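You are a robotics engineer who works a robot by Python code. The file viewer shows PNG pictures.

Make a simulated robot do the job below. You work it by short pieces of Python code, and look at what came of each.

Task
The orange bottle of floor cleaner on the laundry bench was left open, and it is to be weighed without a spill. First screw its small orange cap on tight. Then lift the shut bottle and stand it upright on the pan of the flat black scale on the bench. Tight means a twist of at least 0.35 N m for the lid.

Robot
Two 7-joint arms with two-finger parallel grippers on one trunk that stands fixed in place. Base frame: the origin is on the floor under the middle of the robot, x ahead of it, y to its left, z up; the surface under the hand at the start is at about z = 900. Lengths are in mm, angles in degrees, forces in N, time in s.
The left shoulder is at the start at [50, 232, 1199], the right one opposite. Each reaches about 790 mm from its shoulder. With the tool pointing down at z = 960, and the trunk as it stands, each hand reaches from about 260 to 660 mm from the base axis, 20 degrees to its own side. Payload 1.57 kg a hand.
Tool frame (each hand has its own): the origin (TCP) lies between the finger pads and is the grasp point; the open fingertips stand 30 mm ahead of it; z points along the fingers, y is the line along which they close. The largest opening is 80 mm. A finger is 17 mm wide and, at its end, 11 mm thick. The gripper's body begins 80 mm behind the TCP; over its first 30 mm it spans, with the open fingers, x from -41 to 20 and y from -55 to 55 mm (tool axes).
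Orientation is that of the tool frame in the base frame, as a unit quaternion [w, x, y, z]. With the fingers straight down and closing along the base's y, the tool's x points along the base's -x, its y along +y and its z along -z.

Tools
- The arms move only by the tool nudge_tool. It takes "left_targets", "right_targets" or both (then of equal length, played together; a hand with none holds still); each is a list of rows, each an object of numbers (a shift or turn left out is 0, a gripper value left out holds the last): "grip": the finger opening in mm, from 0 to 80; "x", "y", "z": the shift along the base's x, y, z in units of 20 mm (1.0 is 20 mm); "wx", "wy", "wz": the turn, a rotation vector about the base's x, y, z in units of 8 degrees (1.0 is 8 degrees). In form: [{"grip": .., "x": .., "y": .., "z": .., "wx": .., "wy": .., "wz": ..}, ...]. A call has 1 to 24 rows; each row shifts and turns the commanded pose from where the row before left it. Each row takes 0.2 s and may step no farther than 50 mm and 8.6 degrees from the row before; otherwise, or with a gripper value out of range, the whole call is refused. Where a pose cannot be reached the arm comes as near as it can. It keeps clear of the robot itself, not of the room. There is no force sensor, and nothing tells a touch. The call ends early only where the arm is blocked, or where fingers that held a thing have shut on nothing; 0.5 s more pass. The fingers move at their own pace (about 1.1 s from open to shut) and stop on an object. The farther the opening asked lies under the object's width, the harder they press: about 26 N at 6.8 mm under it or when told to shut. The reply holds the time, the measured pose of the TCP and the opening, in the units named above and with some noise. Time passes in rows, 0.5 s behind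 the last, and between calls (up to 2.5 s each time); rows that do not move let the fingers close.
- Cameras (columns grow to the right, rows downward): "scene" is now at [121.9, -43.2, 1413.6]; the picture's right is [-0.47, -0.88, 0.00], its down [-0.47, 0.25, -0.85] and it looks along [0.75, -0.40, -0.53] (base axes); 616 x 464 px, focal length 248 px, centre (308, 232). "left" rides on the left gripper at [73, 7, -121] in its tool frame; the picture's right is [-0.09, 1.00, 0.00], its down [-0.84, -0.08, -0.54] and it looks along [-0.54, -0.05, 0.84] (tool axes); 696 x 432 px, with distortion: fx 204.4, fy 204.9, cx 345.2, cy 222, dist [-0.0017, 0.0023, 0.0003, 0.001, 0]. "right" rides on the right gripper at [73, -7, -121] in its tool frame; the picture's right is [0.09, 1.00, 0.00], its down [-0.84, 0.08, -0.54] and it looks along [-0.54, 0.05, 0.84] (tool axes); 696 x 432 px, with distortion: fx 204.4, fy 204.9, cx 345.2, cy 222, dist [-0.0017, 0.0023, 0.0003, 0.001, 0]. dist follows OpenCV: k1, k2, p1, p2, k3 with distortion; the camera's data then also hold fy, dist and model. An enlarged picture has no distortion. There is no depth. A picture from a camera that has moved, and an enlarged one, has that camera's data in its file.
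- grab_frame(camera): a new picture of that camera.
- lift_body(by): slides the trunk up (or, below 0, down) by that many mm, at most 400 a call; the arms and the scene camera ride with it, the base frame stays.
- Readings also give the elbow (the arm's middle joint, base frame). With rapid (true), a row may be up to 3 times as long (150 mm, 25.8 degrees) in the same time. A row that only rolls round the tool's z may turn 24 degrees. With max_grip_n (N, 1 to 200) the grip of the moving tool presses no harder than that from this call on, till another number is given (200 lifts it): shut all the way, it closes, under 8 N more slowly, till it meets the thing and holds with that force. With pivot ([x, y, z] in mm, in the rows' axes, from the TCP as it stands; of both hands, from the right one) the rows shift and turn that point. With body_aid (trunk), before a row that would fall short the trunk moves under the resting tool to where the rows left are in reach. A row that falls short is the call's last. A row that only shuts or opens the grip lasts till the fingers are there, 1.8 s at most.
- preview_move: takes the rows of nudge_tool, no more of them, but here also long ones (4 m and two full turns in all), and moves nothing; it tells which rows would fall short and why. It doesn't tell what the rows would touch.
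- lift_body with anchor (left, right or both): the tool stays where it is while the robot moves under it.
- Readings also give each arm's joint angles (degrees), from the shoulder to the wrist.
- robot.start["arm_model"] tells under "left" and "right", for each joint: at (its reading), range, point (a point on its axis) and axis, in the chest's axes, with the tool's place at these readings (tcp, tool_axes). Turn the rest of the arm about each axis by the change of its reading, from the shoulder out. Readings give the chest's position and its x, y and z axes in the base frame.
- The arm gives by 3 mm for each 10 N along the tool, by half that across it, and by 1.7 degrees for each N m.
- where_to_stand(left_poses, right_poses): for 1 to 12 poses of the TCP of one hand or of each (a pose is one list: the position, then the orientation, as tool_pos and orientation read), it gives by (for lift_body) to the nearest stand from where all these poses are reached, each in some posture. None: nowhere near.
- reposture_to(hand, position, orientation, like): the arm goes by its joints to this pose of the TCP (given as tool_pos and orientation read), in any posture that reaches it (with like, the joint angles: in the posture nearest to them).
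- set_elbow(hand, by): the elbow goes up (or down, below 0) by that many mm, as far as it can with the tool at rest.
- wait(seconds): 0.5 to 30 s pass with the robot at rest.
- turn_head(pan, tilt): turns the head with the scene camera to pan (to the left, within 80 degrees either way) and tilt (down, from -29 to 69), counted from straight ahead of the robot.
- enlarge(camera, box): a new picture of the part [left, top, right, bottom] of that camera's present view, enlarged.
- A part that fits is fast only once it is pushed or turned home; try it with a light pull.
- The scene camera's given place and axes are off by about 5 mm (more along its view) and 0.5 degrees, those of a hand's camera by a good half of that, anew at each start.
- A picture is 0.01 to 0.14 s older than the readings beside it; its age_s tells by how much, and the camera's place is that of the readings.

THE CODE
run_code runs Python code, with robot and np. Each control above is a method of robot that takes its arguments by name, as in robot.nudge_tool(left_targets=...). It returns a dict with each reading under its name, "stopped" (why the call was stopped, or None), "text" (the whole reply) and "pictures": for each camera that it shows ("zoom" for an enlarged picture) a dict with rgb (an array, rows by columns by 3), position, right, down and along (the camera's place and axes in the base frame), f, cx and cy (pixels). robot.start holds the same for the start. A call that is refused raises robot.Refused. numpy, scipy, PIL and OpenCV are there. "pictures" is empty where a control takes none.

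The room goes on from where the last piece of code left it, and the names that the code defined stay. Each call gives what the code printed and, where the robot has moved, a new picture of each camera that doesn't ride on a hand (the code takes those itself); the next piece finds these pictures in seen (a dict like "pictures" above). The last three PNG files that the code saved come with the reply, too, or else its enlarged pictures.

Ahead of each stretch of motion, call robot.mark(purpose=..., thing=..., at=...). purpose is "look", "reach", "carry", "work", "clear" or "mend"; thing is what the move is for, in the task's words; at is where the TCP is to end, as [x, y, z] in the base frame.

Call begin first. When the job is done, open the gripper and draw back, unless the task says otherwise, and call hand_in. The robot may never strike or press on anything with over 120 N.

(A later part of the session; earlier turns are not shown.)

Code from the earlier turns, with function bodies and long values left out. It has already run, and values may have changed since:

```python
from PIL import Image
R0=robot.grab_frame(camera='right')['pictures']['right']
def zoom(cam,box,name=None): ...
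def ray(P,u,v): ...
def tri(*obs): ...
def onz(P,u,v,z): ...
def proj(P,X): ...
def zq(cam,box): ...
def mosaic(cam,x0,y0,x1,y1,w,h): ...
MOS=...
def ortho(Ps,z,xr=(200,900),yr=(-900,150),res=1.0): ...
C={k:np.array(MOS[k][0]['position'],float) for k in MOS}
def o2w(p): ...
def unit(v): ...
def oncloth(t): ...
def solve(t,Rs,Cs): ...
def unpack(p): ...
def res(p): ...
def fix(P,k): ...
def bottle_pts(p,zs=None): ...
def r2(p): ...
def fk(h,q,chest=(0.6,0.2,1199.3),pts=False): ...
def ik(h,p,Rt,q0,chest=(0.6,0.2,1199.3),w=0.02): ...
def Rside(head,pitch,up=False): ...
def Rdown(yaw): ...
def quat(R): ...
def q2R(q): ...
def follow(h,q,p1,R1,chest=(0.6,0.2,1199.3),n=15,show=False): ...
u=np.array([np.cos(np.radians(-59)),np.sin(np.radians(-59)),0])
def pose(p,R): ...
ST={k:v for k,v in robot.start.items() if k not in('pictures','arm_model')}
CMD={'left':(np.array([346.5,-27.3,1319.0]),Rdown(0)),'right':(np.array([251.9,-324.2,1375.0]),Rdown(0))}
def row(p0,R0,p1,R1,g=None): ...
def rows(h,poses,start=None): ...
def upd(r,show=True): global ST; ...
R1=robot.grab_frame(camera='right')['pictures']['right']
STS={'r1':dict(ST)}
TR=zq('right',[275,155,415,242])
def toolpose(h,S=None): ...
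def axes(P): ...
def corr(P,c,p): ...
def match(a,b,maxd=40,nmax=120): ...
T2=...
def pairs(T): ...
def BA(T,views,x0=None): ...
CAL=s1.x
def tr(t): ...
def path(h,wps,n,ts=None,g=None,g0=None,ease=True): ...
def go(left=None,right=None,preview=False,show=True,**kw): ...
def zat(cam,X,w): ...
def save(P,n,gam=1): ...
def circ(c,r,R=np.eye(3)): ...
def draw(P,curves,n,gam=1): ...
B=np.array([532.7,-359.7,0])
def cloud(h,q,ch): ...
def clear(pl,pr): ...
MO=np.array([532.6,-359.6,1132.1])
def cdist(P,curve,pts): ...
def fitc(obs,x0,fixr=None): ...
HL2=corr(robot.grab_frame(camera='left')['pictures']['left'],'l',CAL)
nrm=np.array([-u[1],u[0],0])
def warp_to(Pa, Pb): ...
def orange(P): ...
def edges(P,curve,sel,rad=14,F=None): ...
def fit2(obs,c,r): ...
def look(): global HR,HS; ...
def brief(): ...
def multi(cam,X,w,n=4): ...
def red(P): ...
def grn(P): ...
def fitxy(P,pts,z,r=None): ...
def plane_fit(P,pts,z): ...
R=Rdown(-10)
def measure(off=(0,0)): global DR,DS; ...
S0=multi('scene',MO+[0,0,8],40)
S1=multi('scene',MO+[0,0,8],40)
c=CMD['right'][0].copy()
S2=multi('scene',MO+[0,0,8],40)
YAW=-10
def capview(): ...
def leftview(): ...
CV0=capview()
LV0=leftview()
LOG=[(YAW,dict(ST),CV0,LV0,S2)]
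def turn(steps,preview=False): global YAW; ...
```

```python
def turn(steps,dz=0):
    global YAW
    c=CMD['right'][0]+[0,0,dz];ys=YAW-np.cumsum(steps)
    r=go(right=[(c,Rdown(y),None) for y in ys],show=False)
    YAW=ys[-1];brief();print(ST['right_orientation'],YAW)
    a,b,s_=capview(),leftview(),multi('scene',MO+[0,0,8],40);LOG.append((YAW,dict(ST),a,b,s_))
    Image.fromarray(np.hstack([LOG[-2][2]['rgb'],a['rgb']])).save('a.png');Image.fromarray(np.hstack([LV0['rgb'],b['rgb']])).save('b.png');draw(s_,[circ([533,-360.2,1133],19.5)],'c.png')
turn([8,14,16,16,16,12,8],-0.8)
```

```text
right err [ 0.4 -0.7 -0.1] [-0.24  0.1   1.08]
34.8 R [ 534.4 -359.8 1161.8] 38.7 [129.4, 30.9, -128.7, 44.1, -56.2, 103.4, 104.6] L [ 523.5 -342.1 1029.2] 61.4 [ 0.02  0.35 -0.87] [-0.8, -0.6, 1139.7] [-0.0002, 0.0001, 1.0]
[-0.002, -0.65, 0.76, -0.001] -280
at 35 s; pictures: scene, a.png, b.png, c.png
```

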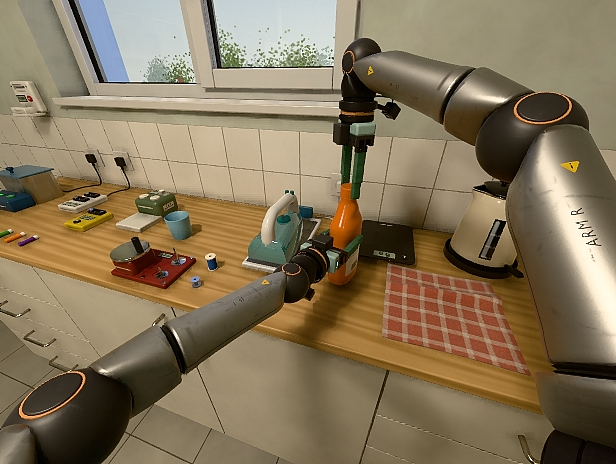

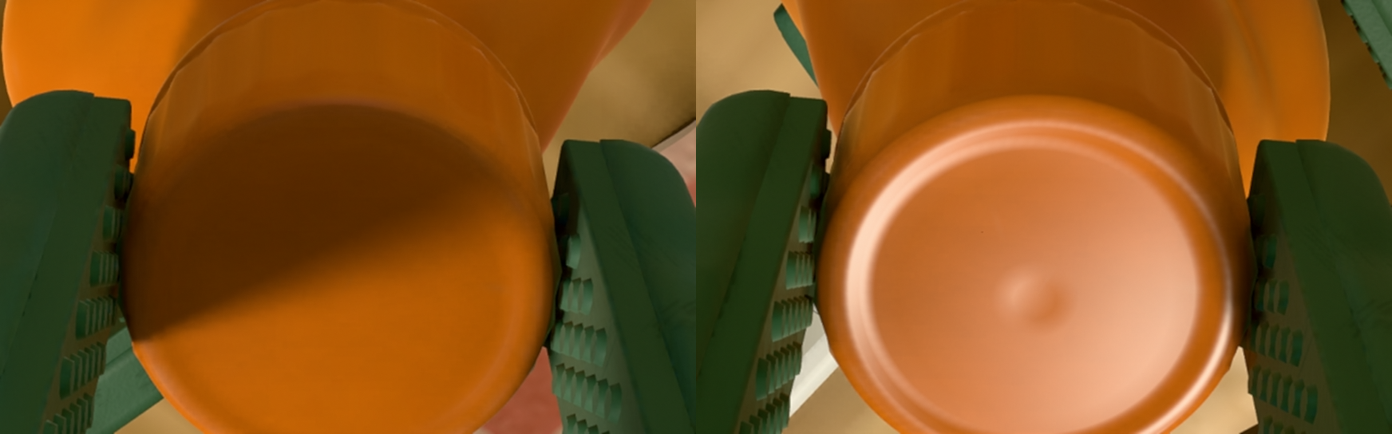

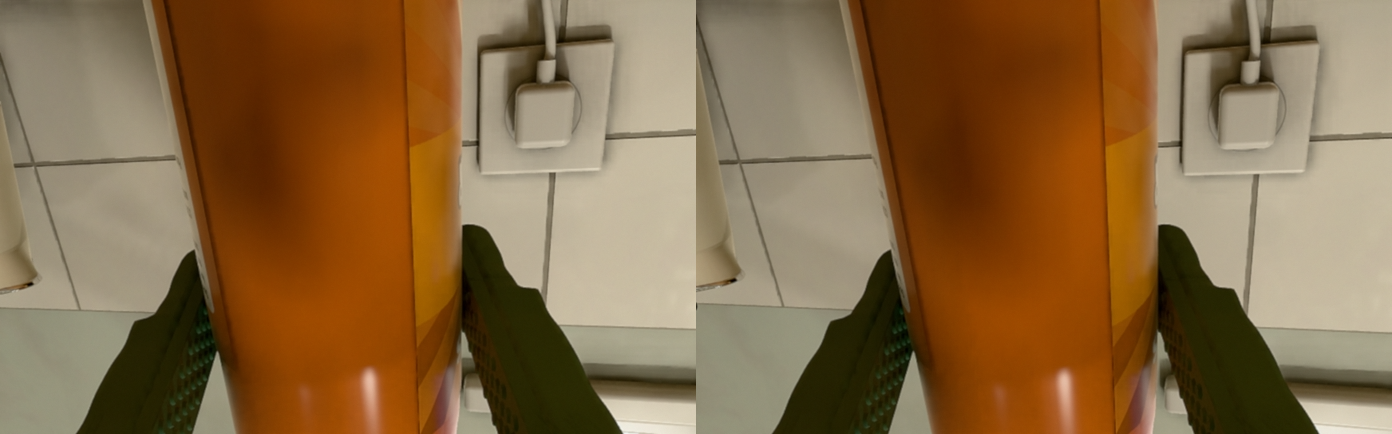

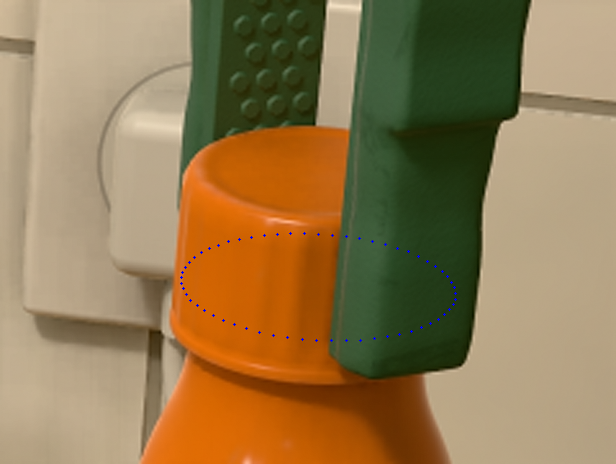

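```python
turn([4,5,4,2])
```

```text
right err [-0.6  1.5  0.9] [-0.06  0.1   1.74]
35.9 R [ 533.4 -357.6 1162.8] 38.2 [129.7, 30.6, -129.8, 44.1, -55.2, 103.2, 118.9] L [ 523.4 -342.4 1029.1] 61.4 [ 0.02  0.09 -1.64] [-0.6, -0.5, 1139.7] [0.0, 0.0002, 1.0]
[-0.001, -0.55, 0.835, 0.0] -295
at 36 s; pictures: scene, a.png, b.png, c.png
```

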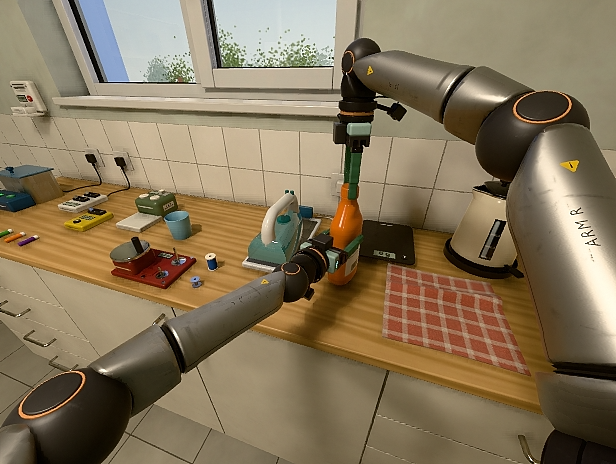

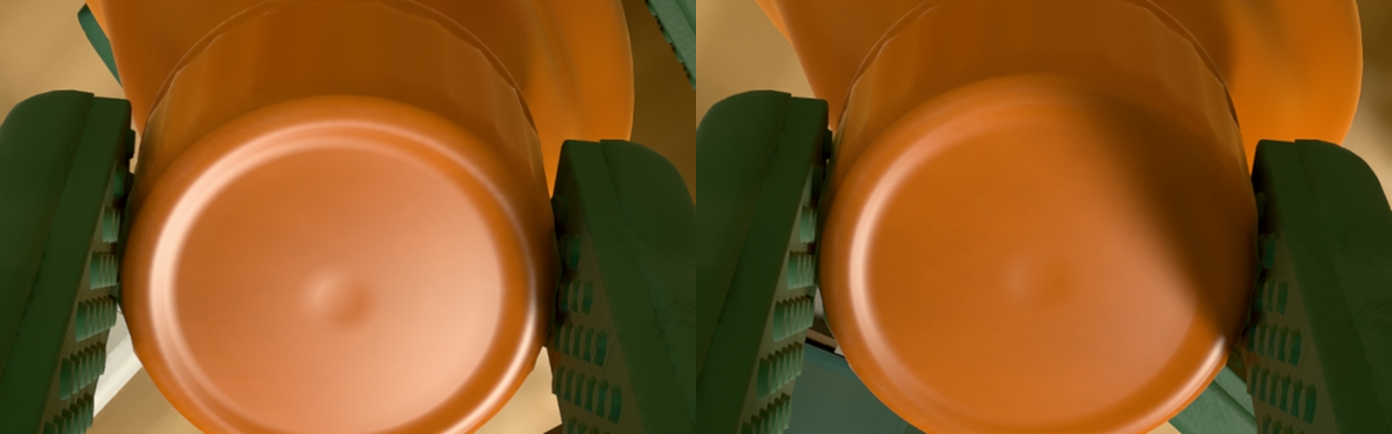

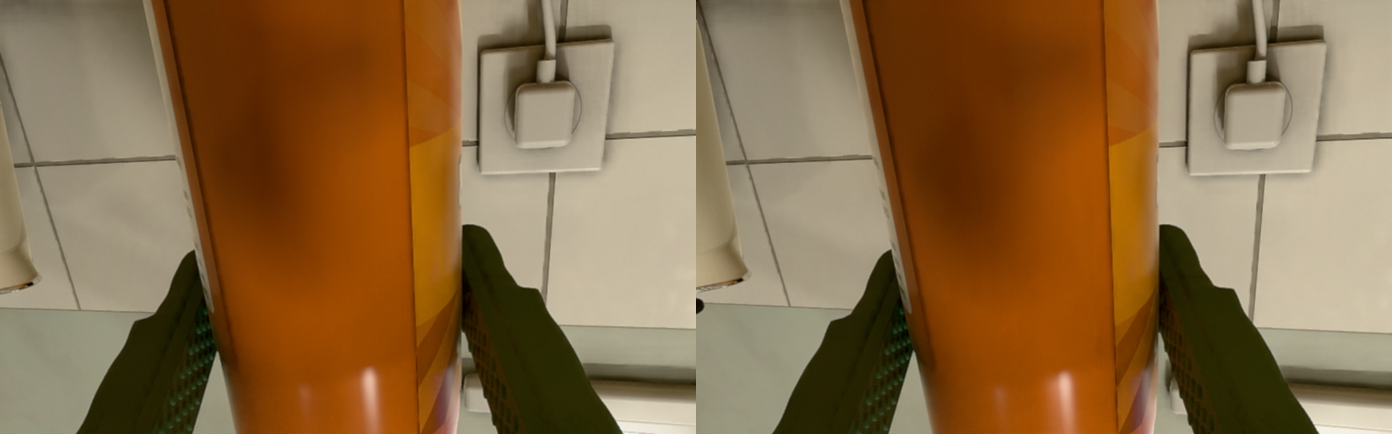

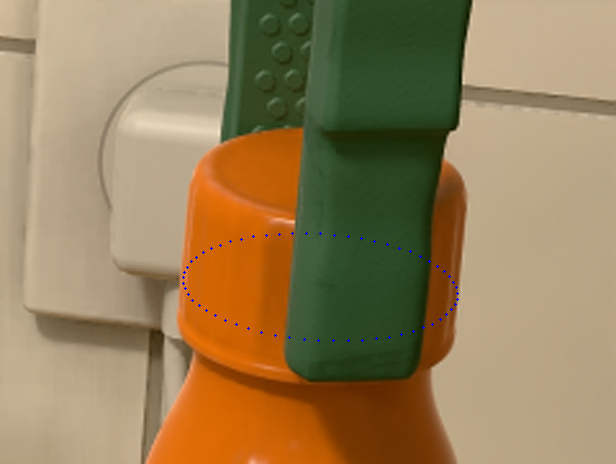

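```python
MC={k:[corr(P,k[0],CAL) for P in MOS[k]] for k in MOS}
def crop(k,z): return ortho(MC[k],z,(440,750),(-730,-420),0.5)
def pix(k,px): return {k:unit(o2w(px)-C[k])}
print('T',tr({**pix('s',(721,394)),**pix('l',(715,390)),**pix('r1',(712,408))}))
print('disp',tr({**pix('s',(664,324)),**pix('l',(659,321)),**pix('r1',(655,338))}),tr({**pix('s',(708,370)),**pix('l',(702,366)),**pix('r1',(698,383))}))
sc=[(tr(t)[0],list(t)) for t in T2 if 'r1' in t and max(tr(t)[1])<.5]
print([(x.round(1).tolist(),k) for x,k in sc if 470<x[0]<700 and -680<x[1]<-470 and x[2]<960])
Image.fromarray(np.uint8(255*(np.hstack([crop('r1',918),crop('s',918)])/255.)**.6)).save('a.png')
SS=zat('scene',[585,-565,915],90);save(SS,'b.png',.6)
save(HL2,'c.png',.6)
```

```text
T (array([ 493.63, -544.73,  917.95]), [0.21, 0.12, 0.33])
disp (array([ 559.75, -489.78,  918.51]), [0.56, 0.06, 0.5]) (array([ 517.39, -532.92,  916.78]), [0.1, 0.19, 0.28])
[([492.3, -496.3, 900.9], ['s', 'r1']), ([472.1, -524.8, 901.5], ['s', 'r1']), ([486.8, -484.1, 902.4], ['s', 'r1']), ([537.5, -496.1, 916.7], ['s', 'r1']), ([537.5, -496.1, 916.7], ['s', 'r1']), ([521.6, -502.1, 917.0], ['s', 'r1']), ([520.3, -505.5, 917.0], ['s', 'r1']), ([536.9, -509.4, 916.8], ['s', 'r1']), ([525.2, -515.0, 917.1], ['s', 'r1']), ([490.5, -540.2, 919.6], ['s', 'r1']), ([494.9, -544.7, 919.5], ['s', 'r1']), ([537.2, -495.4, 917.8], ['l', 'r1']), ([537.2, -495.4, 917.8], ['l', 'r1']), ([536.7, -494.2, 919.5], ['l', 'r1']), ([536.7, -494.2, 919.5], ['l', 'r1']), ([526.7, -497.7, 916.9], ['l', 'r1']), ([542.3, -501.8, 914.5], ['l', 'r1']), ([542.3, -501.8, 914.5], ['l', 'r1']), ([542.2, -501.5, 914.9], ['l', 'r1']), ([521.7, -502.9, 916.1], ['l', 'r1']), ([520.3, -505.7, 916.9], ['l', 'r1']), ([472.1, -524.6, 901.7], ['l', 'r1']), ([525.1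, -509.4, 917.7], ['l', 'r1']), ([525.1, -509.4, 917.7], ['l', 'r1']), ([525.4, -515.4, 916.5], ['l', 'r1']), ([514.8, -517.3, 919.4], ['l', 'r1']), ([490.5, -540.1, 919.7], ['l', 'r1']), ([490.5, -540.1, 919.7], ['l', 'r1']), ([495.0, -544.8, 919.2], ['l', 'r1']), ([495.0, -544.8, 919.2], ['l', 'r1']), ([495.0, -544.8, 919.2], ['l', 'r1']), ([667.4, -617.0, 916.3], ['l', 'r1']), ([667.4, -617.0, 916.3], ['l', 'r1']), ([654.0, -628.6, 917.0], ['l', 'r1']), ([653.8, -633.0, 918.4], ['l', 'r1']), ([643.9, -638.4, 917.0], ['l', 'r1']), ([643.9, -638.4, 917.0], ['l', 'r1'])]
at 36 s; pictures: a.png, b.png, c.png
```

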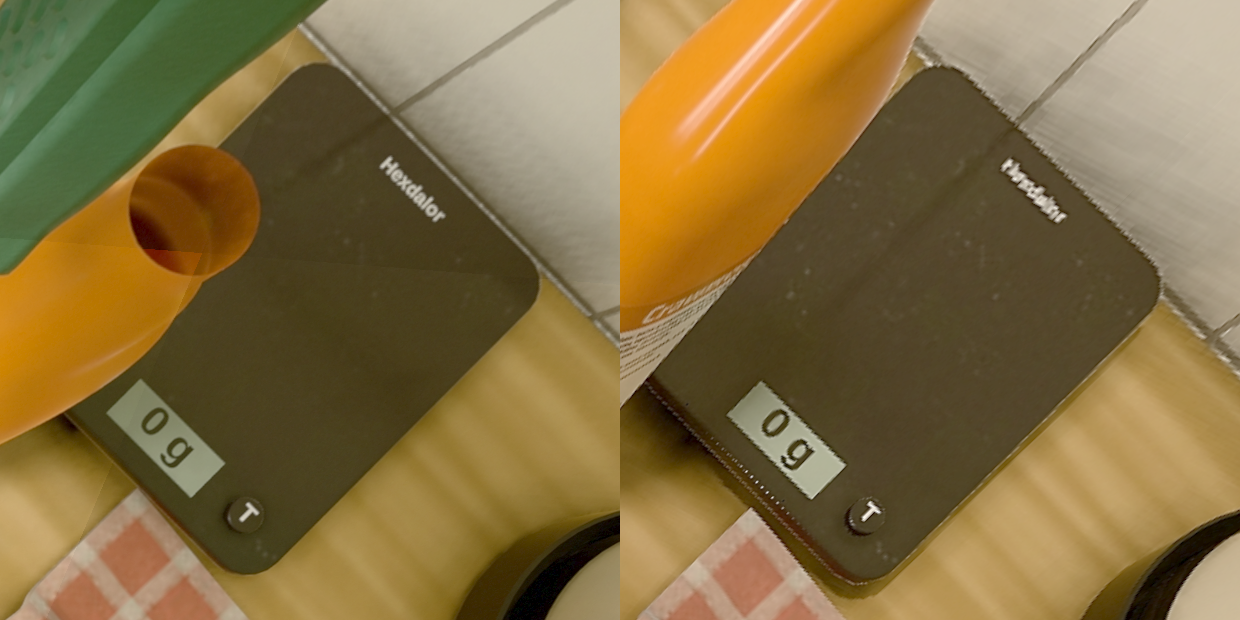

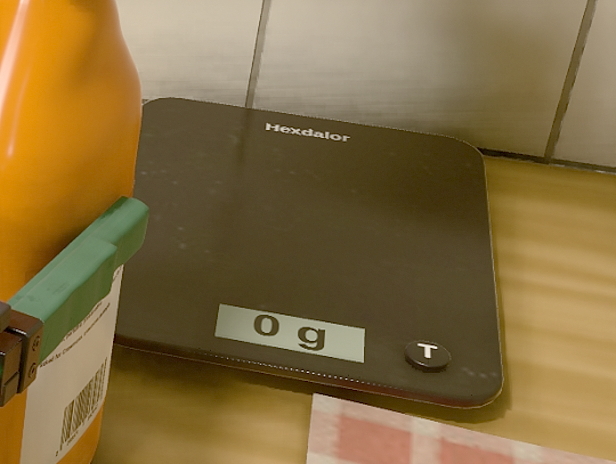

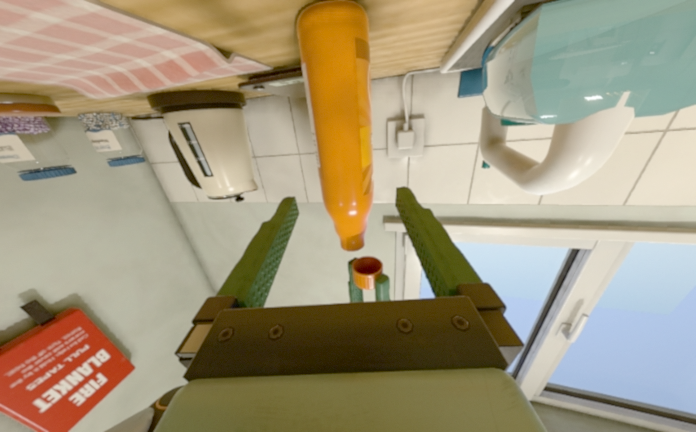

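```python
BB=np.array([533,-360,0])+0.7*nrm
RG=Rside(-59,28,True);GR=BB+[0,0,1030]
def W(s,z,p,h): return (BB-s*u+[0,0,z],Rside(h,p,True))
pr=path('right',[W(10,1184,84,-95),W(55,1165,62,-69),W(82,1105,36,-59),W(66,1065,28,-59)],17,ts=[0,.2,.53,.83,1],g=80)
pl=path('left',[(CMD['left'][0]-100*u+[0,0,5],Rside(-59,6)),([385,10,1070],Rside(-35,15))],13,g=80)
pl=[(*CMD['left'],80)]*3+pl;pl+=[pl[-1]]*(len(pr)-len(pl))
SP=np.array([597,-567,1047.])
ex=[(GR,RG,None),(GR+[0,0,45],RG,None),(SP+[0,0,28],Rside(-52,28,True),None),(SP,Rside(-45,28,True),None)]
clear(pl+[pl[-1]]*4,pr+ex)
go(left=pl,right=pr,preview=True);go(left=pl+[pl[-1]]*4,right=pr+ex,preview=True)
q=np.array(ST['right_joint angles'])
# clearance of right gripper parts from the bottle
def bdist(X):
    d=X-BB;s=d@u;l=d@nrm;z=X[:,2];o=np.full(len(X),1e9)
    for zz in np.arange(900,1152,3.):
        a=np.interp(zz,[900,1062,1110,1126,1152],[50,50,27,20,20]);b=np.interp(zz,[900,1068,1110,1126,1152],[31,31,21,20,20])
        t=np.linspace(0,2*np.pi,60);e=2/2.6 if zz<1090 else 1
        ring=np.stack([a*np.sign(np.cos(t))*abs(np.cos(t))**e,b*np.sign(np.sin(t))*abs(np.sin(t))**e,0*t+zz],-1)
        o=np.minimum(o,np.linalg.norm(np.stack([s,l,z],-1)[:,None]-ring[None],axis=2).min(1))
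    return o.min()
fing=np.array([[x,y,z] for x in(-9,9) for y in(-40,40) for z in range(-80,31,10)]);body=np.array([[x,y,-80] for x in(-41,-10,20) for y in range(-55,56,11)]);camp=np.array([[73,-7,-121]])
for ps in pr[::2]+ex:
    q,e=ik('right',ps[0],ps[1],q,ST['chest position'])
    print(ps[0].round(),[round(bdist(ps[0]+X@ps[1].T)) for X in(fing,body,camp)],q.round(),fk('right',q,ST['chest position'],pts=True)[2][[3,5]].round().tolist())
```

```text
[66, 73, 81, 91, 103, 103, 107, 115, 130, 145, 133, 122, 114, 106, 93, 83, 78, 110, 132, 284, 284] [ 54.  31. -61. 144.  14. -79.  55.] [ 128.   56. -147.   82. -135.   52.   93.]
left_targets max step 35.4 3.2
right_targets max step 16.6 7.0
left hand would fall short: row 15, 16 (row 15: joint 4 at its end (1 is at the shoulder); short by 12.0 mm and 1.0 degrees; the last pose is in reach with the trunk moved by -100.0 mm; with body_aid the robot looks for a place from which the rows are in reach)
left_targets max step 35.4 3.2
right_targets max step 216.8 7.0
left hand would fall short: row 15, 16, 17, 18, 19, 20, 21 (row 15: joint 4 at its end (1 is at the shoulder); short by 12.0 mm and 1.0 degrees; the last pose is in reach with the trunk moved by -100.0 mm; with body_aid the robot looks for a place from which the rows are in reach)
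[ 534. -359. 1166.] [21, 97, 148] [ 130.   30. -130.   43.  -55.  104.  118.] [[260.0, -367.0, 1298.0], [534.0, -356.0, 1376.0]]
[ 531. -355. 1181.] [17, 111, 163] [ 131.   28. -130.   42.  -58.  106.  107.] [[261.0, -356.0, 1305.0], [533.0, -340.0, 1390.0]]
[ 525. -346. 1183.] [14, 113, 167] [ 134.   28. -130.   51.  -62.  104.  101.] [[251.0, -358.0, 1315.0], [522.0, -308.0, 1389.0]]
[ 515. -328. 1176.] [12, 111, 166] [ 138.   29. -131.   67.  -68.  100.  101.] [[235.0, -364.0, 1328.0], [498.0, -261.0, 1374.0]]
[ 505. -312. 1165.] [25, 110, 159] [ 141.   30. -131.   80.  -74.   96.  101.] [[224.0, -366.0, 1337.0], [469.0, -219.0, 1350.0]]
[ 497. -299. 1143.] [35, 110, 152] [ 143.   28. -134.   94.  -83.   92.  111.] [[221.0, -360.0, 1344.0], [438.0, -178.0, 1304.0]]
[ 492. -290. 1112.] [32, 115, 146] [ 142.   25. -137.  105.  -94.   90.  121.] [[229.0, -345.0, 1345.0], [409.0, -148.0, 1243.0]]
[ 495. -295. 1081.] [19, 109, 134] [ 138.   22. -141.  109. -102.   90.  130.] [[247.0, -331.0, 1336.0], [402.0, -141.0, 1190.0]]
[ 500. -303. 1065.] [14, 95, 124] [ 136.   21. -143.  110. -106.   90.  134.] [[257.0, -326.0, 1328.0], [404.0, -144.0, 1164.0]]
[ 534. -360. 1030.] [9, 20, 53] [ 129.   27. -147.  104. -116.   85.  130.] [[267.0, -359.0, 1294.0], [438.0, -201.0, 1129.0]]
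[ 534. -360. 1075.] [9, 40, 71] [ 135.   28. -145.  103. -113.   86.  124.] [[249.0, -363.0, 1313.0], [438.0, -201.0, 1174.0]]
[ 597. -567. 1075.] [93, 66, 136] [ 129.   51. -147.   79. -128.   58.   94.] [[209.0, -456.0, 1248.0], [483.0, -421.0, 1174.0]]
[ 597. -567. 1047.] [83, 62, 133] [ 128.   56. -147.   82. -135.   52.   93.] [[196.0, -471.0, 1233.0], [466.0, -436.0, 1146.0]]
at 36 s; pictures: scene
```

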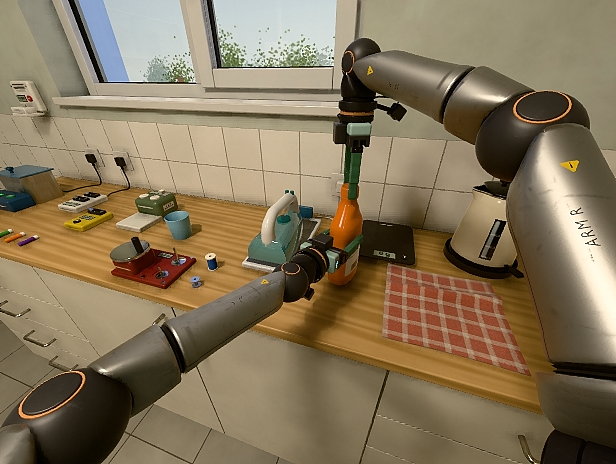

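```python
pl=path('left',[(CMD['left'][0]-100*u+[0,0,5],Rside(-59,6)),([440,50,1090],Rside(-28,35))],14,g=80)
pl=[(*CMD['left'],80)]*3+pl
clear(pl+[pl[-1]]*4,pr+ex)
go(left=pl,right=pr,preview=True);go(left=pl+[pl[-1]]*4,right=pr+ex,preview=True)
print([(round((p_[0]-BB)@u),round((p_[0]-BB)@nrm,1),round(bdist(p_[0]+fing@p_[1].T))) for p_ in pl[2:10]])
```

```text
[66, 73, 81, 91, 103, 104, 107, 113, 125, 139, 124, 110, 101, 94, 97, 104, 110, 146, 162, 330, 330] [ 116.   42. -100.  133.   56.  -61.   78.] [ 128.   56. -147.   82. -135.   52.   93.]
left_targets max step 36.6 4.6
right_targets max step 16.6 7.0
every row is in reach
left_targets max step 36.6 4.6
right_targets max step 216.8 7.0
every row is in reach
[(-21, np.float64(0.2), 9), (-33, np.float64(-1.1), 8), (-57, np.float64(-3.6), 8), (-92, np.float64(-5.0), 23), (-124, np.float64(1.1), 51), (-154, np.float64(11.9), 73), (-184, np.float64(23.5), 98), (-214, np.float64(36.0), 126)]
at 36 s; pictures: scene
```

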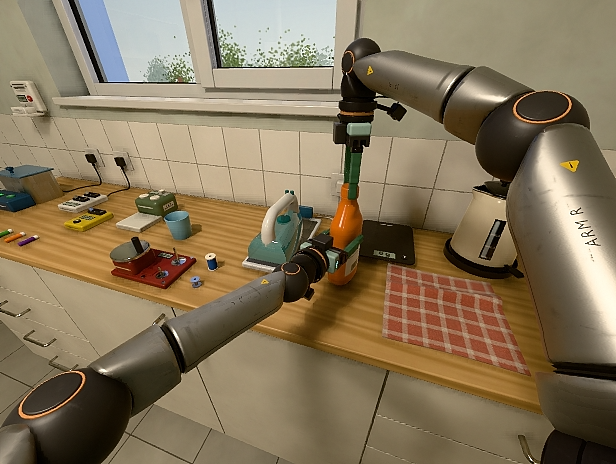

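```python
robot.mark(purpose='clear',thing='small orange cap',at=[float(v) for v in CMD['right'][0]])
go(left=[(*CMD['left'],80)],right=[(*CMD['right'],80)],show=False);brief()
if ST['left_grip_width']>77 and ST['right_grip_width']>77:
    robot.mark(purpose='reach',thing='orange bottle of floor cleaner',at=[float(v) for v in GR])
    go(left=pl[3:]+[pl[-1]]*3,right=pr)
PR_=corr(robot.grab_frame(camera='right')['pictures']['right'],'r',CAL)
bp=[BB[0],BB[1],-59,49.5,30.7,2.6,900]
HR=zat('right',BB+[0,0,1070],380);draw(HR,bottle_pts(bp,[1000,1030,1055])+[circ([533,-360,1126.5],19.6)],'a.png',.8)
HS2=zat('scene',B+[0,0,1040],190);draw(HS2,bottle_pts(bp,[901,1055])+[circ([533,-360,1126.5],19.6)],'b.png')
```

```text
left err [ 1.1  -0.79 -0.2 ] [-0.12  0.04 -0.15]
right err [-0.9  0.3  0. ] [-0.    0.   -0.32]
36.9 R [ 533.1 -358.8 1161.9] 80.0 [129.8, 30.7, -130.0, 44.4, -55.2, 103.0, 120.8] L [ 524.1 -342.4 1029.8] 79.6 [-0.12  0.04 -0.15] [-0.6, -0.7, 1139.6] [0.0, 0.0, 1.0]
clock: 40.9
left_tool_pos: [441.5, 47.0, 1090.7]
left_orientation: [0.45, 0.215, 0.859, -0.113]
left_grip_width: 79.6
left_joint angles: [120.3, 40.8, -104.3, 132.7, 55.4, -58.7, 80.7]
left_elbow: [255.6, 411.8, 1255.0]
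right_tool_pos: [498.8, -304.5, 1063.5]
right_orientation: [0.251, 0.747, -0.423, 0.447]
right_grip_width: 80.0
right_joint angles: [130.1, 27.3, -135.3, 110.2, -111.5, 97.2, 131.1]
right_elbow: [265.3, -354.8, 1299.0]
left joints allow a turn about the tool's z of: [300.0, -150.0]
right joints allow a turn about the tool's z of: [50.0, -300.0]
trunk travel left (down, up): [-308.0, 135.0]
chest position: [-0.6, -0.7, 1139.9]
chest axes: [[1.0, 0.0, 0.0], [0.0, 1.0, 0.0], [0.0, 0.0, 1.0]]
head pan, tilt: [-27.8, 31.8]
left err [ 1.5 -3.   0.7] [-0.18 -0.25 -0.12]
right err [-0.81 -1.43 -1.5 ] [0.36 0.   0.07]
at 41 s; pictures: scene, a.png, b.png
```

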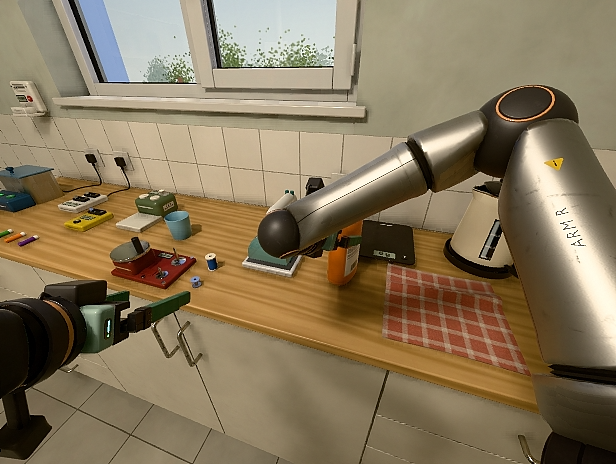

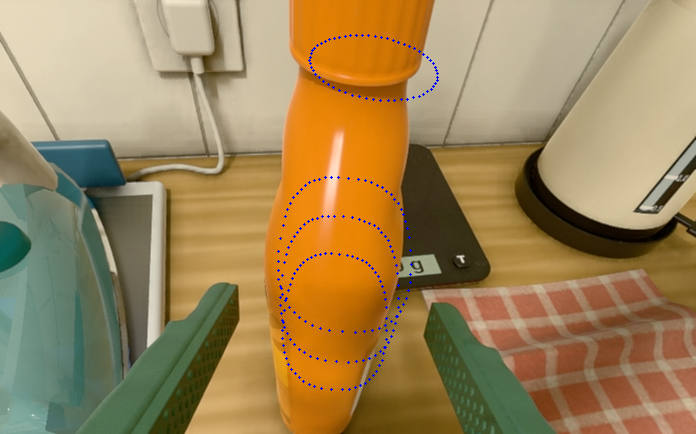

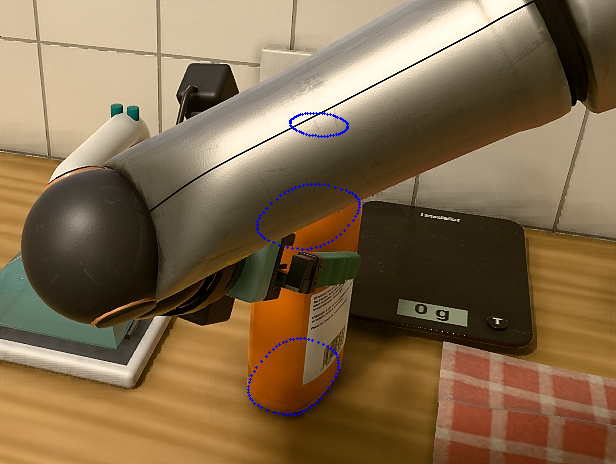

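```python
p,Rr=toolpose('right')
print([proj(HR,p+Rr@np.array([x,y,30])).round().tolist() for y in(-40.8,40.8) for x in(-8.2,8.2)])
print([proj(HS2,p+Rr@np.array([x,y,30])).round().tolist() for y in(40.8,51) for x in(-8.2,8.2)])
HRb=zat('right',BB+[0,0,1070],380);draw(HRb,bottle_pts(bp,[901,1000,1030,1055])+[circ([533,-360,1126.5],19.6),circ([493.6,-544.7,919],9)],'a.png',.8)
print(HRb['position'],HR['position'],HR['age_s'])
HS3=zat('scene',p+Rr@[0,45,10],70);draw(HS3,[np.array([p+Rr@np.array([x,y,z]) for x in(-8.2,8.2) for y in(40.8,51) for z in np.arange(0,30.1,.5)])]+bottle_pts(bp,[1000,1055]),'b.png',.7)
```

```text
[[251.0, 328.0], [250.0, 293.0], [433.0, 343.0], [442.0, 310.0]]
[[339.0, 274.0], [346.0, 251.0], [354.0, 279.0], [360.0, 255.0]]
[ 472.31 -238.39 1181.28] [ 472.31 -238.39 1181.28] 0.025
at 41 s; pictures: a.png, b.png
```

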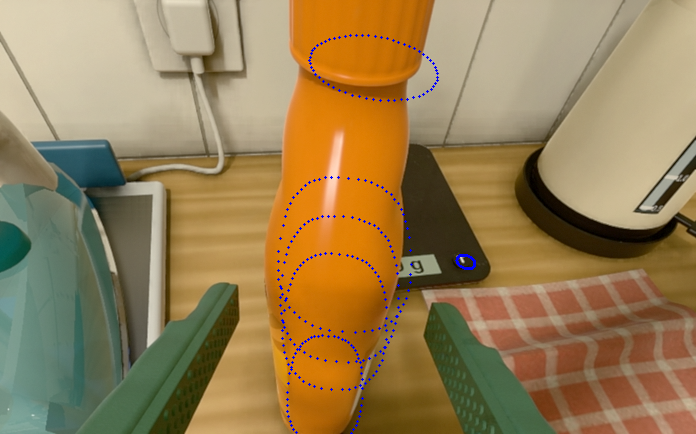

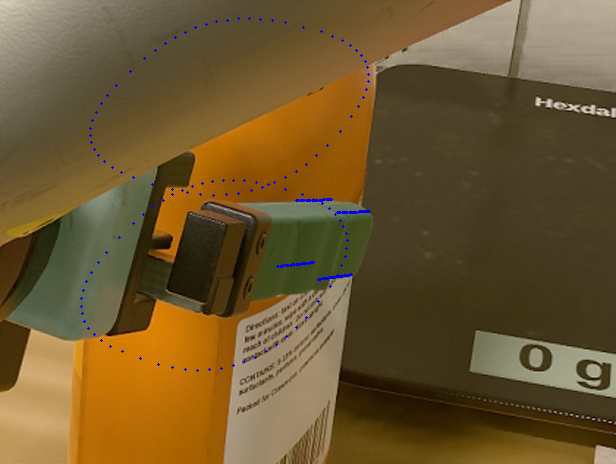

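```python
Pn=robot.grab_frame(camera='right')['pictures']['right']
for P,S in((R0,robot.start),(R1,STS['r1']),(Pn,ST)):
    p,Rr=toolpose('right',S);print(Rr.T@(P['position']-p),Rr.T@P['along'],Rr.T@P['right'])
TR2=zq('right',[275,155,415,242]);Image.fromarray(np.vstack([TR['rgb'],TR2['rgb']])).save('a.png')
# bottle offset with the camera placed as calibrated in the tool frame
p1,Ra=toolpose('right',STS['r1']);Q=corr(R1,'r',CAL);TC=(Ra.T@(Q['position']-p1),Ra.T@axes(Q))
def ontool(P):
    p,Rr=toolpose('right');Q=dict(P);Q['position']=p+Rr@TC[0];Q['right'],Q['down'],Q['along']=(Rr@TC[1]).T;return Q
draw(ontool(HRb),bottle_pts(bp,[901,1000,1030,1055])+[circ([533,-360,1126.5],19.6),circ([493.6,-544.7,919],9)],'b.png',.8)
```

```text
[  71.86   -6.46 -121.96] [-0.54  0.05  0.84] [0.09 1.   0.  ]
[  71.63   -4.11 -123.35] [-0.54  0.05  0.84] [0.09 1.   0.  ]
[  74.68   -9.63 -122.35] [-0.54  0.05  0.84] [ 0.09  1.   -0.  ]
at 41 s; pictures: a.png, b.png
```

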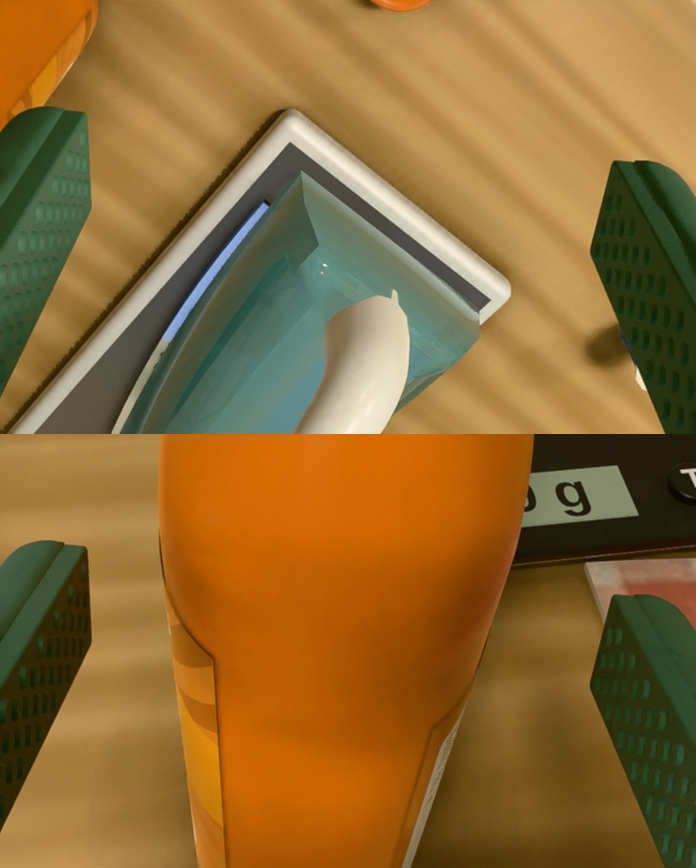

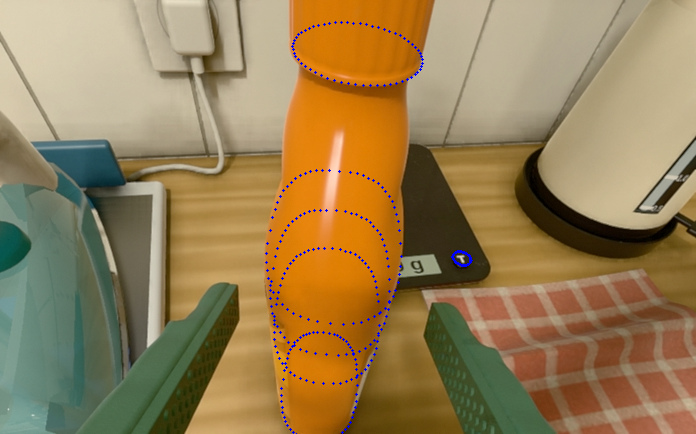

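```python
GR2=GR+0.8*nrm
robot.mark(purpose='reach',thing='orange bottle of floor cleaner',at=[float(v) for v in GR2])
go(right=path('right',[(GR2,RG)],7)+[(GR2,RG,0)])
STS['b']=dict(ST)
G0=zq('right',[170,0,530,225]);save(G0,'a.png',.8)
HS2=zat('scene',B+[20,-60,1000],190);draw(HS2,bottle_pts(bp,[901]),'b.png')
LV=zat('left',B+[20,-60,1020],200);draw(LV,bottle_pts(bp,[901,1055]),'c.png')
```

```text
clock: 43.7
left_tool_pos: [441.2, 47.0, 1090.7]
left_orientation: [0.45, 0.215, 0.859, -0.113]
left_grip_width: 79.6
left_joint angles: [120.3, 40.8, -104.3, 132.7, 55.5, -58.7, 80.7]
left_elbow: [255.6, 411.8, 1255.0]
right_tool_pos: [533.7, -359.6, 1029.2]
right_orientation: [0.255, 0.745, -0.423, 0.448]
right_grip_width: 61.3
right_joint angles: [119.0, 37.3, -131.2, 103.5, -126.2, 95.8, 123.3]
right_elbow: [268.2, -400.6, 1245.9]
right joints allow a turn about the tool's z of: [70.0, -300.0]
trunk travel left (down, up): [-308.0, 135.0]
chest position: [-0.8, -0.6, 1139.5]
chest axes: [[1.0, 0.0, 0.0002], [0.0, 1.0, -0.0001], [-0.0002, 0.0001, 1.0]]
head pan, tilt: [-27.8, 31.8]
right err [-0.59 -0.37 -0.8 ] [-0.09  0.01 -0.21]
at 44 s; pictures: scene, a.png, b.png, c.png
```

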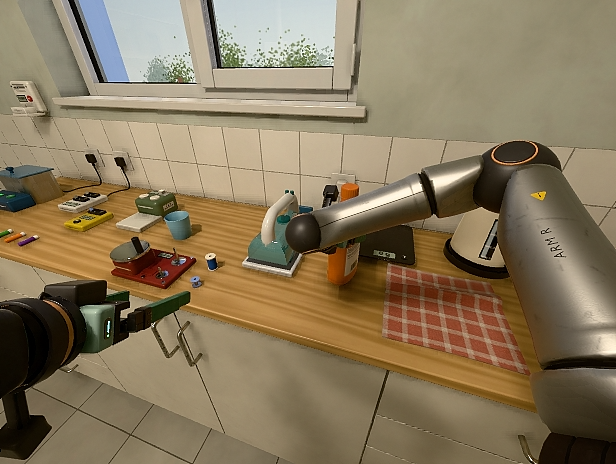

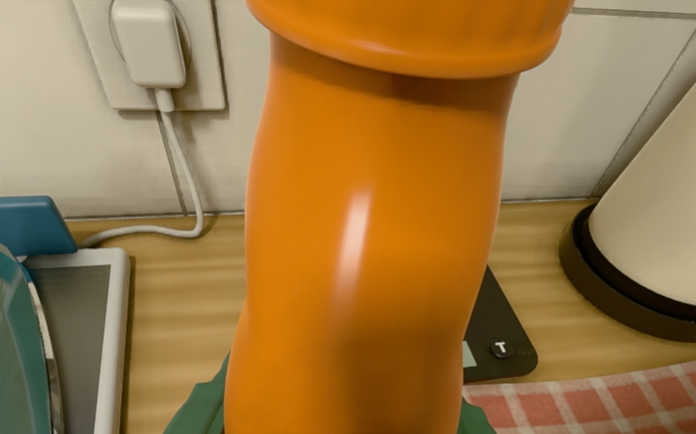

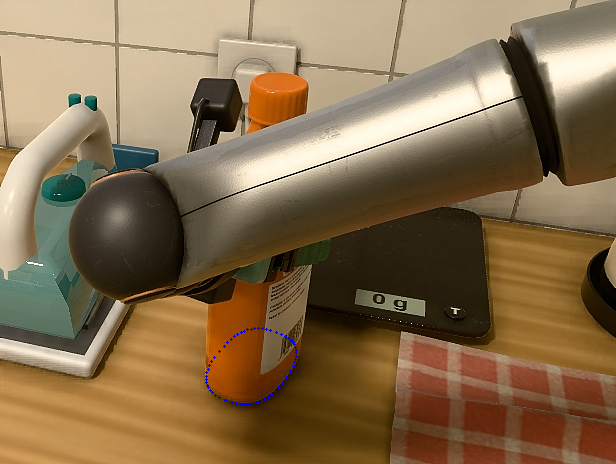

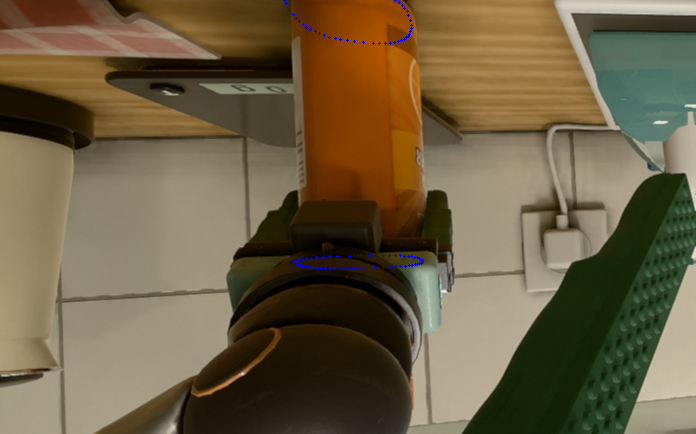

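```python
SP=np.array([597,-567,1047.]);RS=Rside(-45,28,True)
robot.mark(purpose='carry',thing='orange bottle of floor cleaner',at=[float(v) for v in SP])
pr=path('right',[(GR2+[0,-2,42],RG),(GR2+[18,-60,62],Rside(-55,28,True)),(SP+[-6,20,40],Rside(-46,28,True)),(SP+[0,0,14],RS)],16)
go(right=pr,preview=True)
go(right=pr)
G1=zq('right',[170,0,530,225]);Image.fromarray(np.hstack([G0['rgb'],G1['rgb']])).save('a.png')
bp2=[597,-567,-45,49.5,30.7,2.6,917]
HS2=zat('scene',[590,-560,980],150);draw(HS2,bottle_pts(bp2,[918]),'b.png',.8)
LV=zat('left',[590,-560,960],110);draw(LV,bottle_pts(bp2,[918]),'c.png',.7)
```

```text
right_targets max step 24.1 1.3
every row is in reach
clock: 47.9
left_tool_pos: [441.6, 47.5, 1089.6]
left_orientation: [0.449, 0.216, 0.86, -0.113]
left_grip_width: 79.6
left_joint angles: [120.5, 40.8, -104.1, 132.7, 55.8, -58.7, 80.5]
left_elbow: [255.6, 411.8, 1255.0]
right_tool_pos: [597.5, -568.4, 1061.3]
right_orientation: [0.2, 0.791, -0.33, 0.475]
right_grip_width: 61.3
right_joint angles: [117.5, 62.8, -125.4, 82.2, -139.0, 59.4, 83.1]
right_elbow: [186.1, -487.3, 1197.0]
right joints allow a turn about the tool's z of: [100.0, -260.0]
trunk travel left (down, up): [-308.0, 135.0]
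chest position: [1.4, 0.7, 1136.8]
chest axes: [[1.0, 0.0, -0.0008], [0.0, 1.0, 0.0009], [0.0008, -0.0009, 1.0]]
head pan, tilt: [-27.8, 31.8]
right err [ 0.5 -1.4  0.3] [-0.15  0.09 -0.39]
at 48 s; pictures: scene, a.png, b.png, c.png
```

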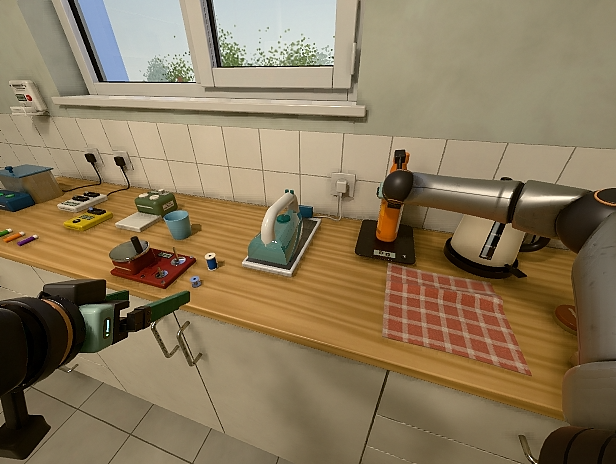

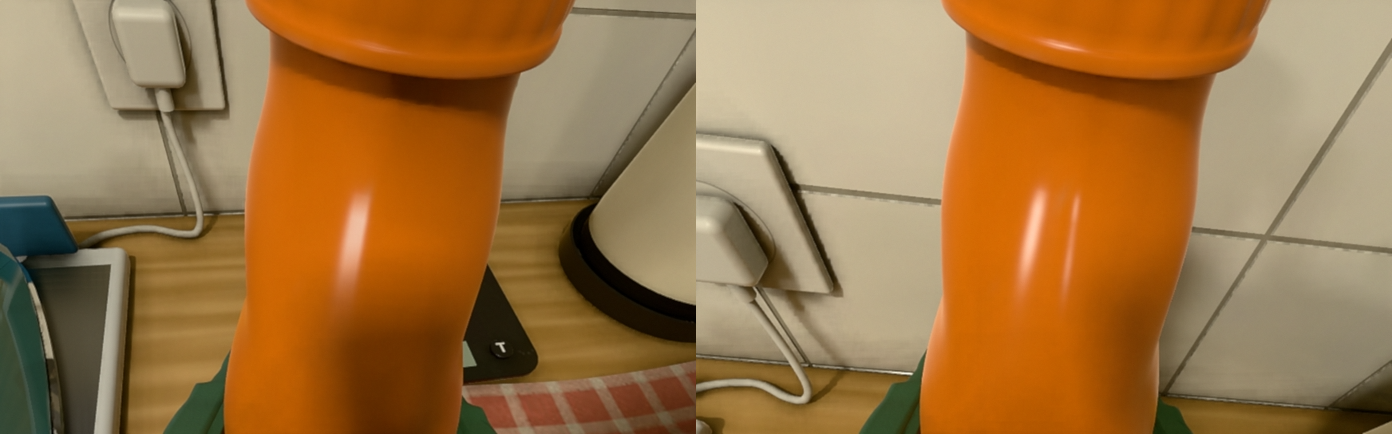

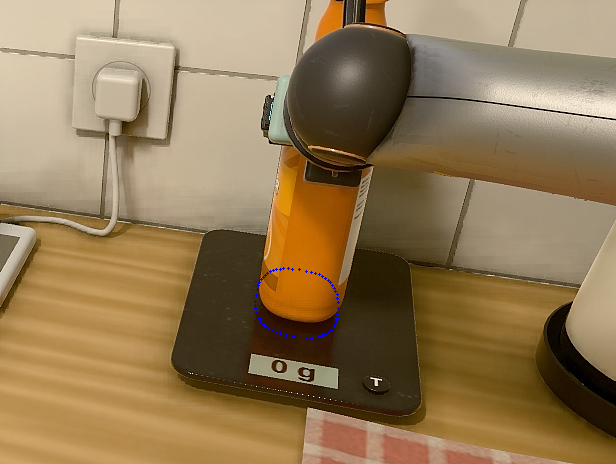

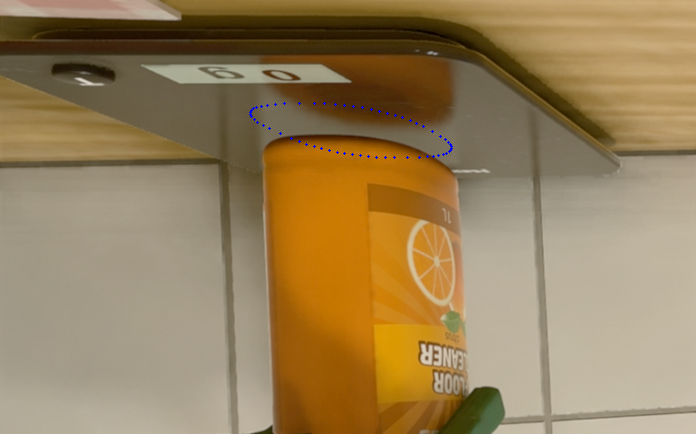

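```python
go(right=path('right',[(SP+[0,0,-1.5],RS)],5),show=False);brief()
HS2=zat('scene',[590,-560,950],100);save(HS2,'b.png',.8)
LV=zat('left',[590,-560,960],110);save(LV,'c.png',.7)
```

```text
right err [-1.8 -0.4  2.2] [-0.15 -0.18 -0.33]
49.1 R [ 595.2 -567.4 1047.7] 61.3 [115.8, 63.0, -125.5, 82.3, -140.5, 58.7, 85.0] L [ 441.5   47.7 1089.7] 79.6 [-0.14 -0.1  -0.11] [1.2, 0.8, 1136.9] [0.0006, -0.0007, 1.0]
at 49 s; pictures: scene, b.png, c.png
```

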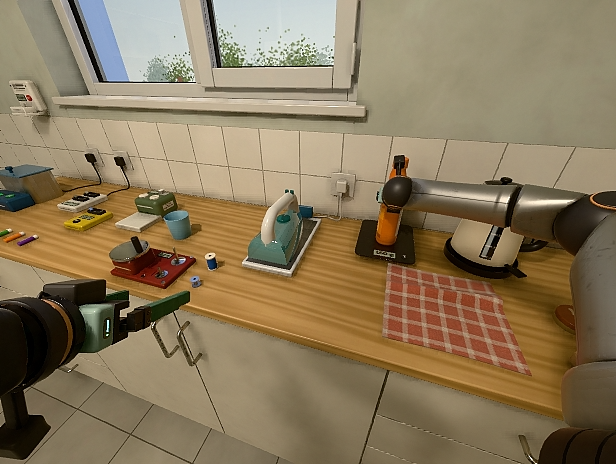

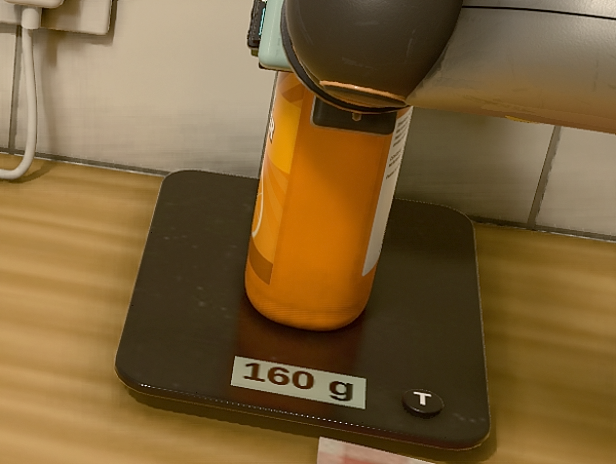

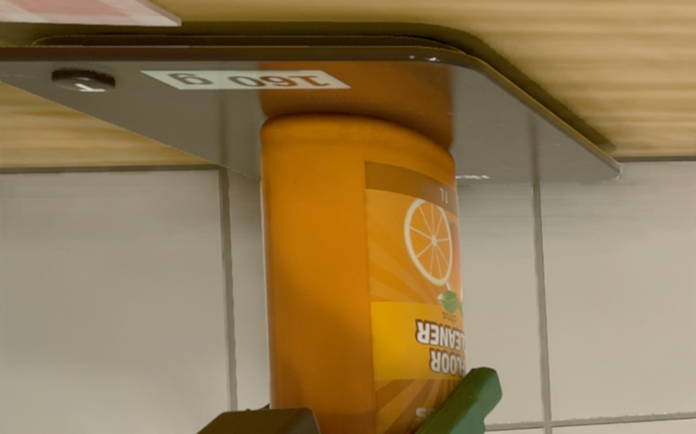

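```python
c=CMD['right'][0]+[0,0,-1]
E=c-160*RS[:,2]
robot.mark(purpose='clear',thing='orange bottle of floor cleaner',at=[float(v) for v in E])
old=CMD['right'];CMD['right']=(c,RS);back=path('right',[(E,RS)],8,g=80);CMD['right']=old
pr=[(c,RS,None),(c,RS,80)]+back
go(right=pr,preview=True)
go(right=pr)
HR=ontool(zat('right',[597,-567,1040],520));save(HR,'a.png',.85)
HS2=zat('scene',[570,-480,950],200);save(HS2,'b.png',.8)
LV=zat('left',[590,-560,1040],170);Image.fromarray(LV['rgb'][::-1,::-1]).save('c.png')
```

```text
right_targets max step 26.7 0.0
every row is in reach
clock: 52.4
left_tool_pos: [439.6, 48.2, 1090.3]
left_orientation: [0.45, 0.215, 0.859, -0.113]
left_grip_width: 79.6
left_joint angles: [120.4, 40.8, -104.1, 132.7, 55.8, -58.8, 80.5]
left_elbow: [255.6, 411.8, 1255.0]
right_tool_pos: [497.4, -468.2, 1119.6]
right_orientation: [0.197, 0.792, -0.326, 0.478]
right_grip_width: 79.8
right_joint angles: [128.5, 72.6, -118.1, 115.8, -138.3, 87.8, 85.0]
right_elbow: [136.9, -507.3, 1200.4]
right joints allow a turn about the tool's z of: [90.0, -260.0]
trunk travel left (down, up): [-308.0, 135.0]
chest position: [-0.1, -0.7, 1137.7]
chest axes: [[1.0, 0.0, -0.0001], [0.0, 1.0, 0.0], [0.0001, 0.0, 1.0]]
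head pan, tilt: [-27.8, 31.8]
right err [ 0.29 -1.09 -0.02] [-0.18 -0.15  0.24]
at 52 s; pictures: scene, a.png, b.png, c.png
```

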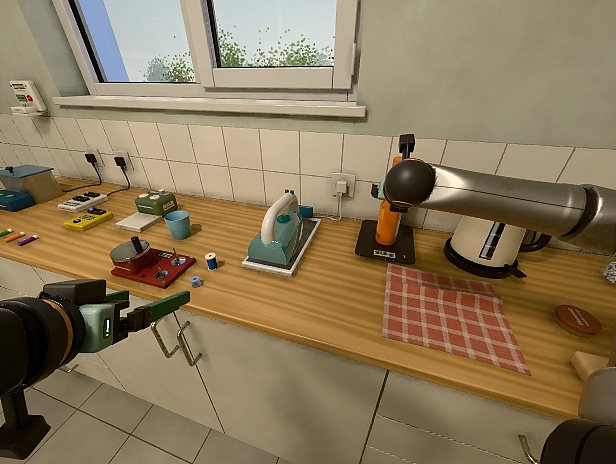

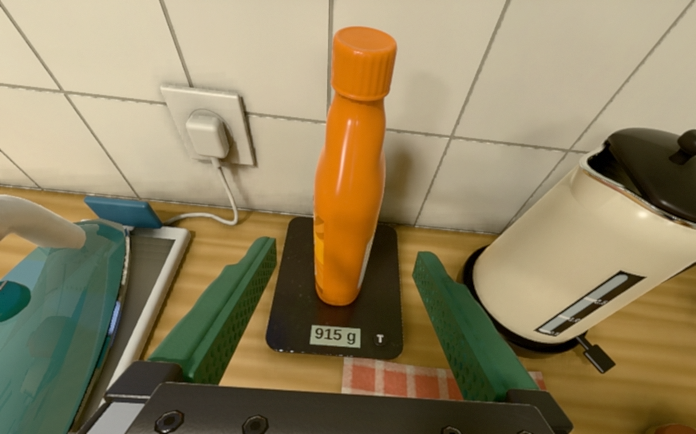

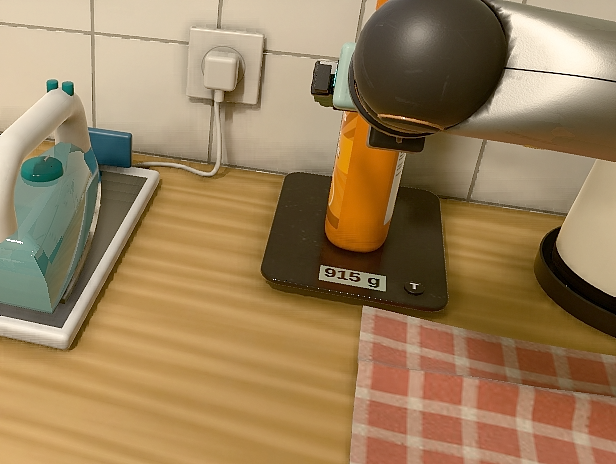

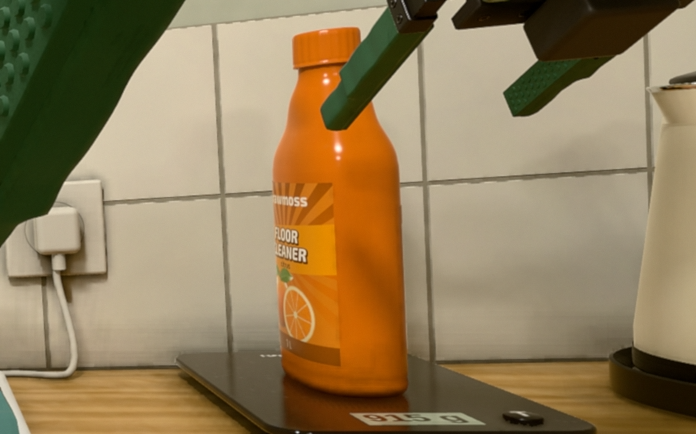

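Request:
hand_in()

```text
Handed in.
```

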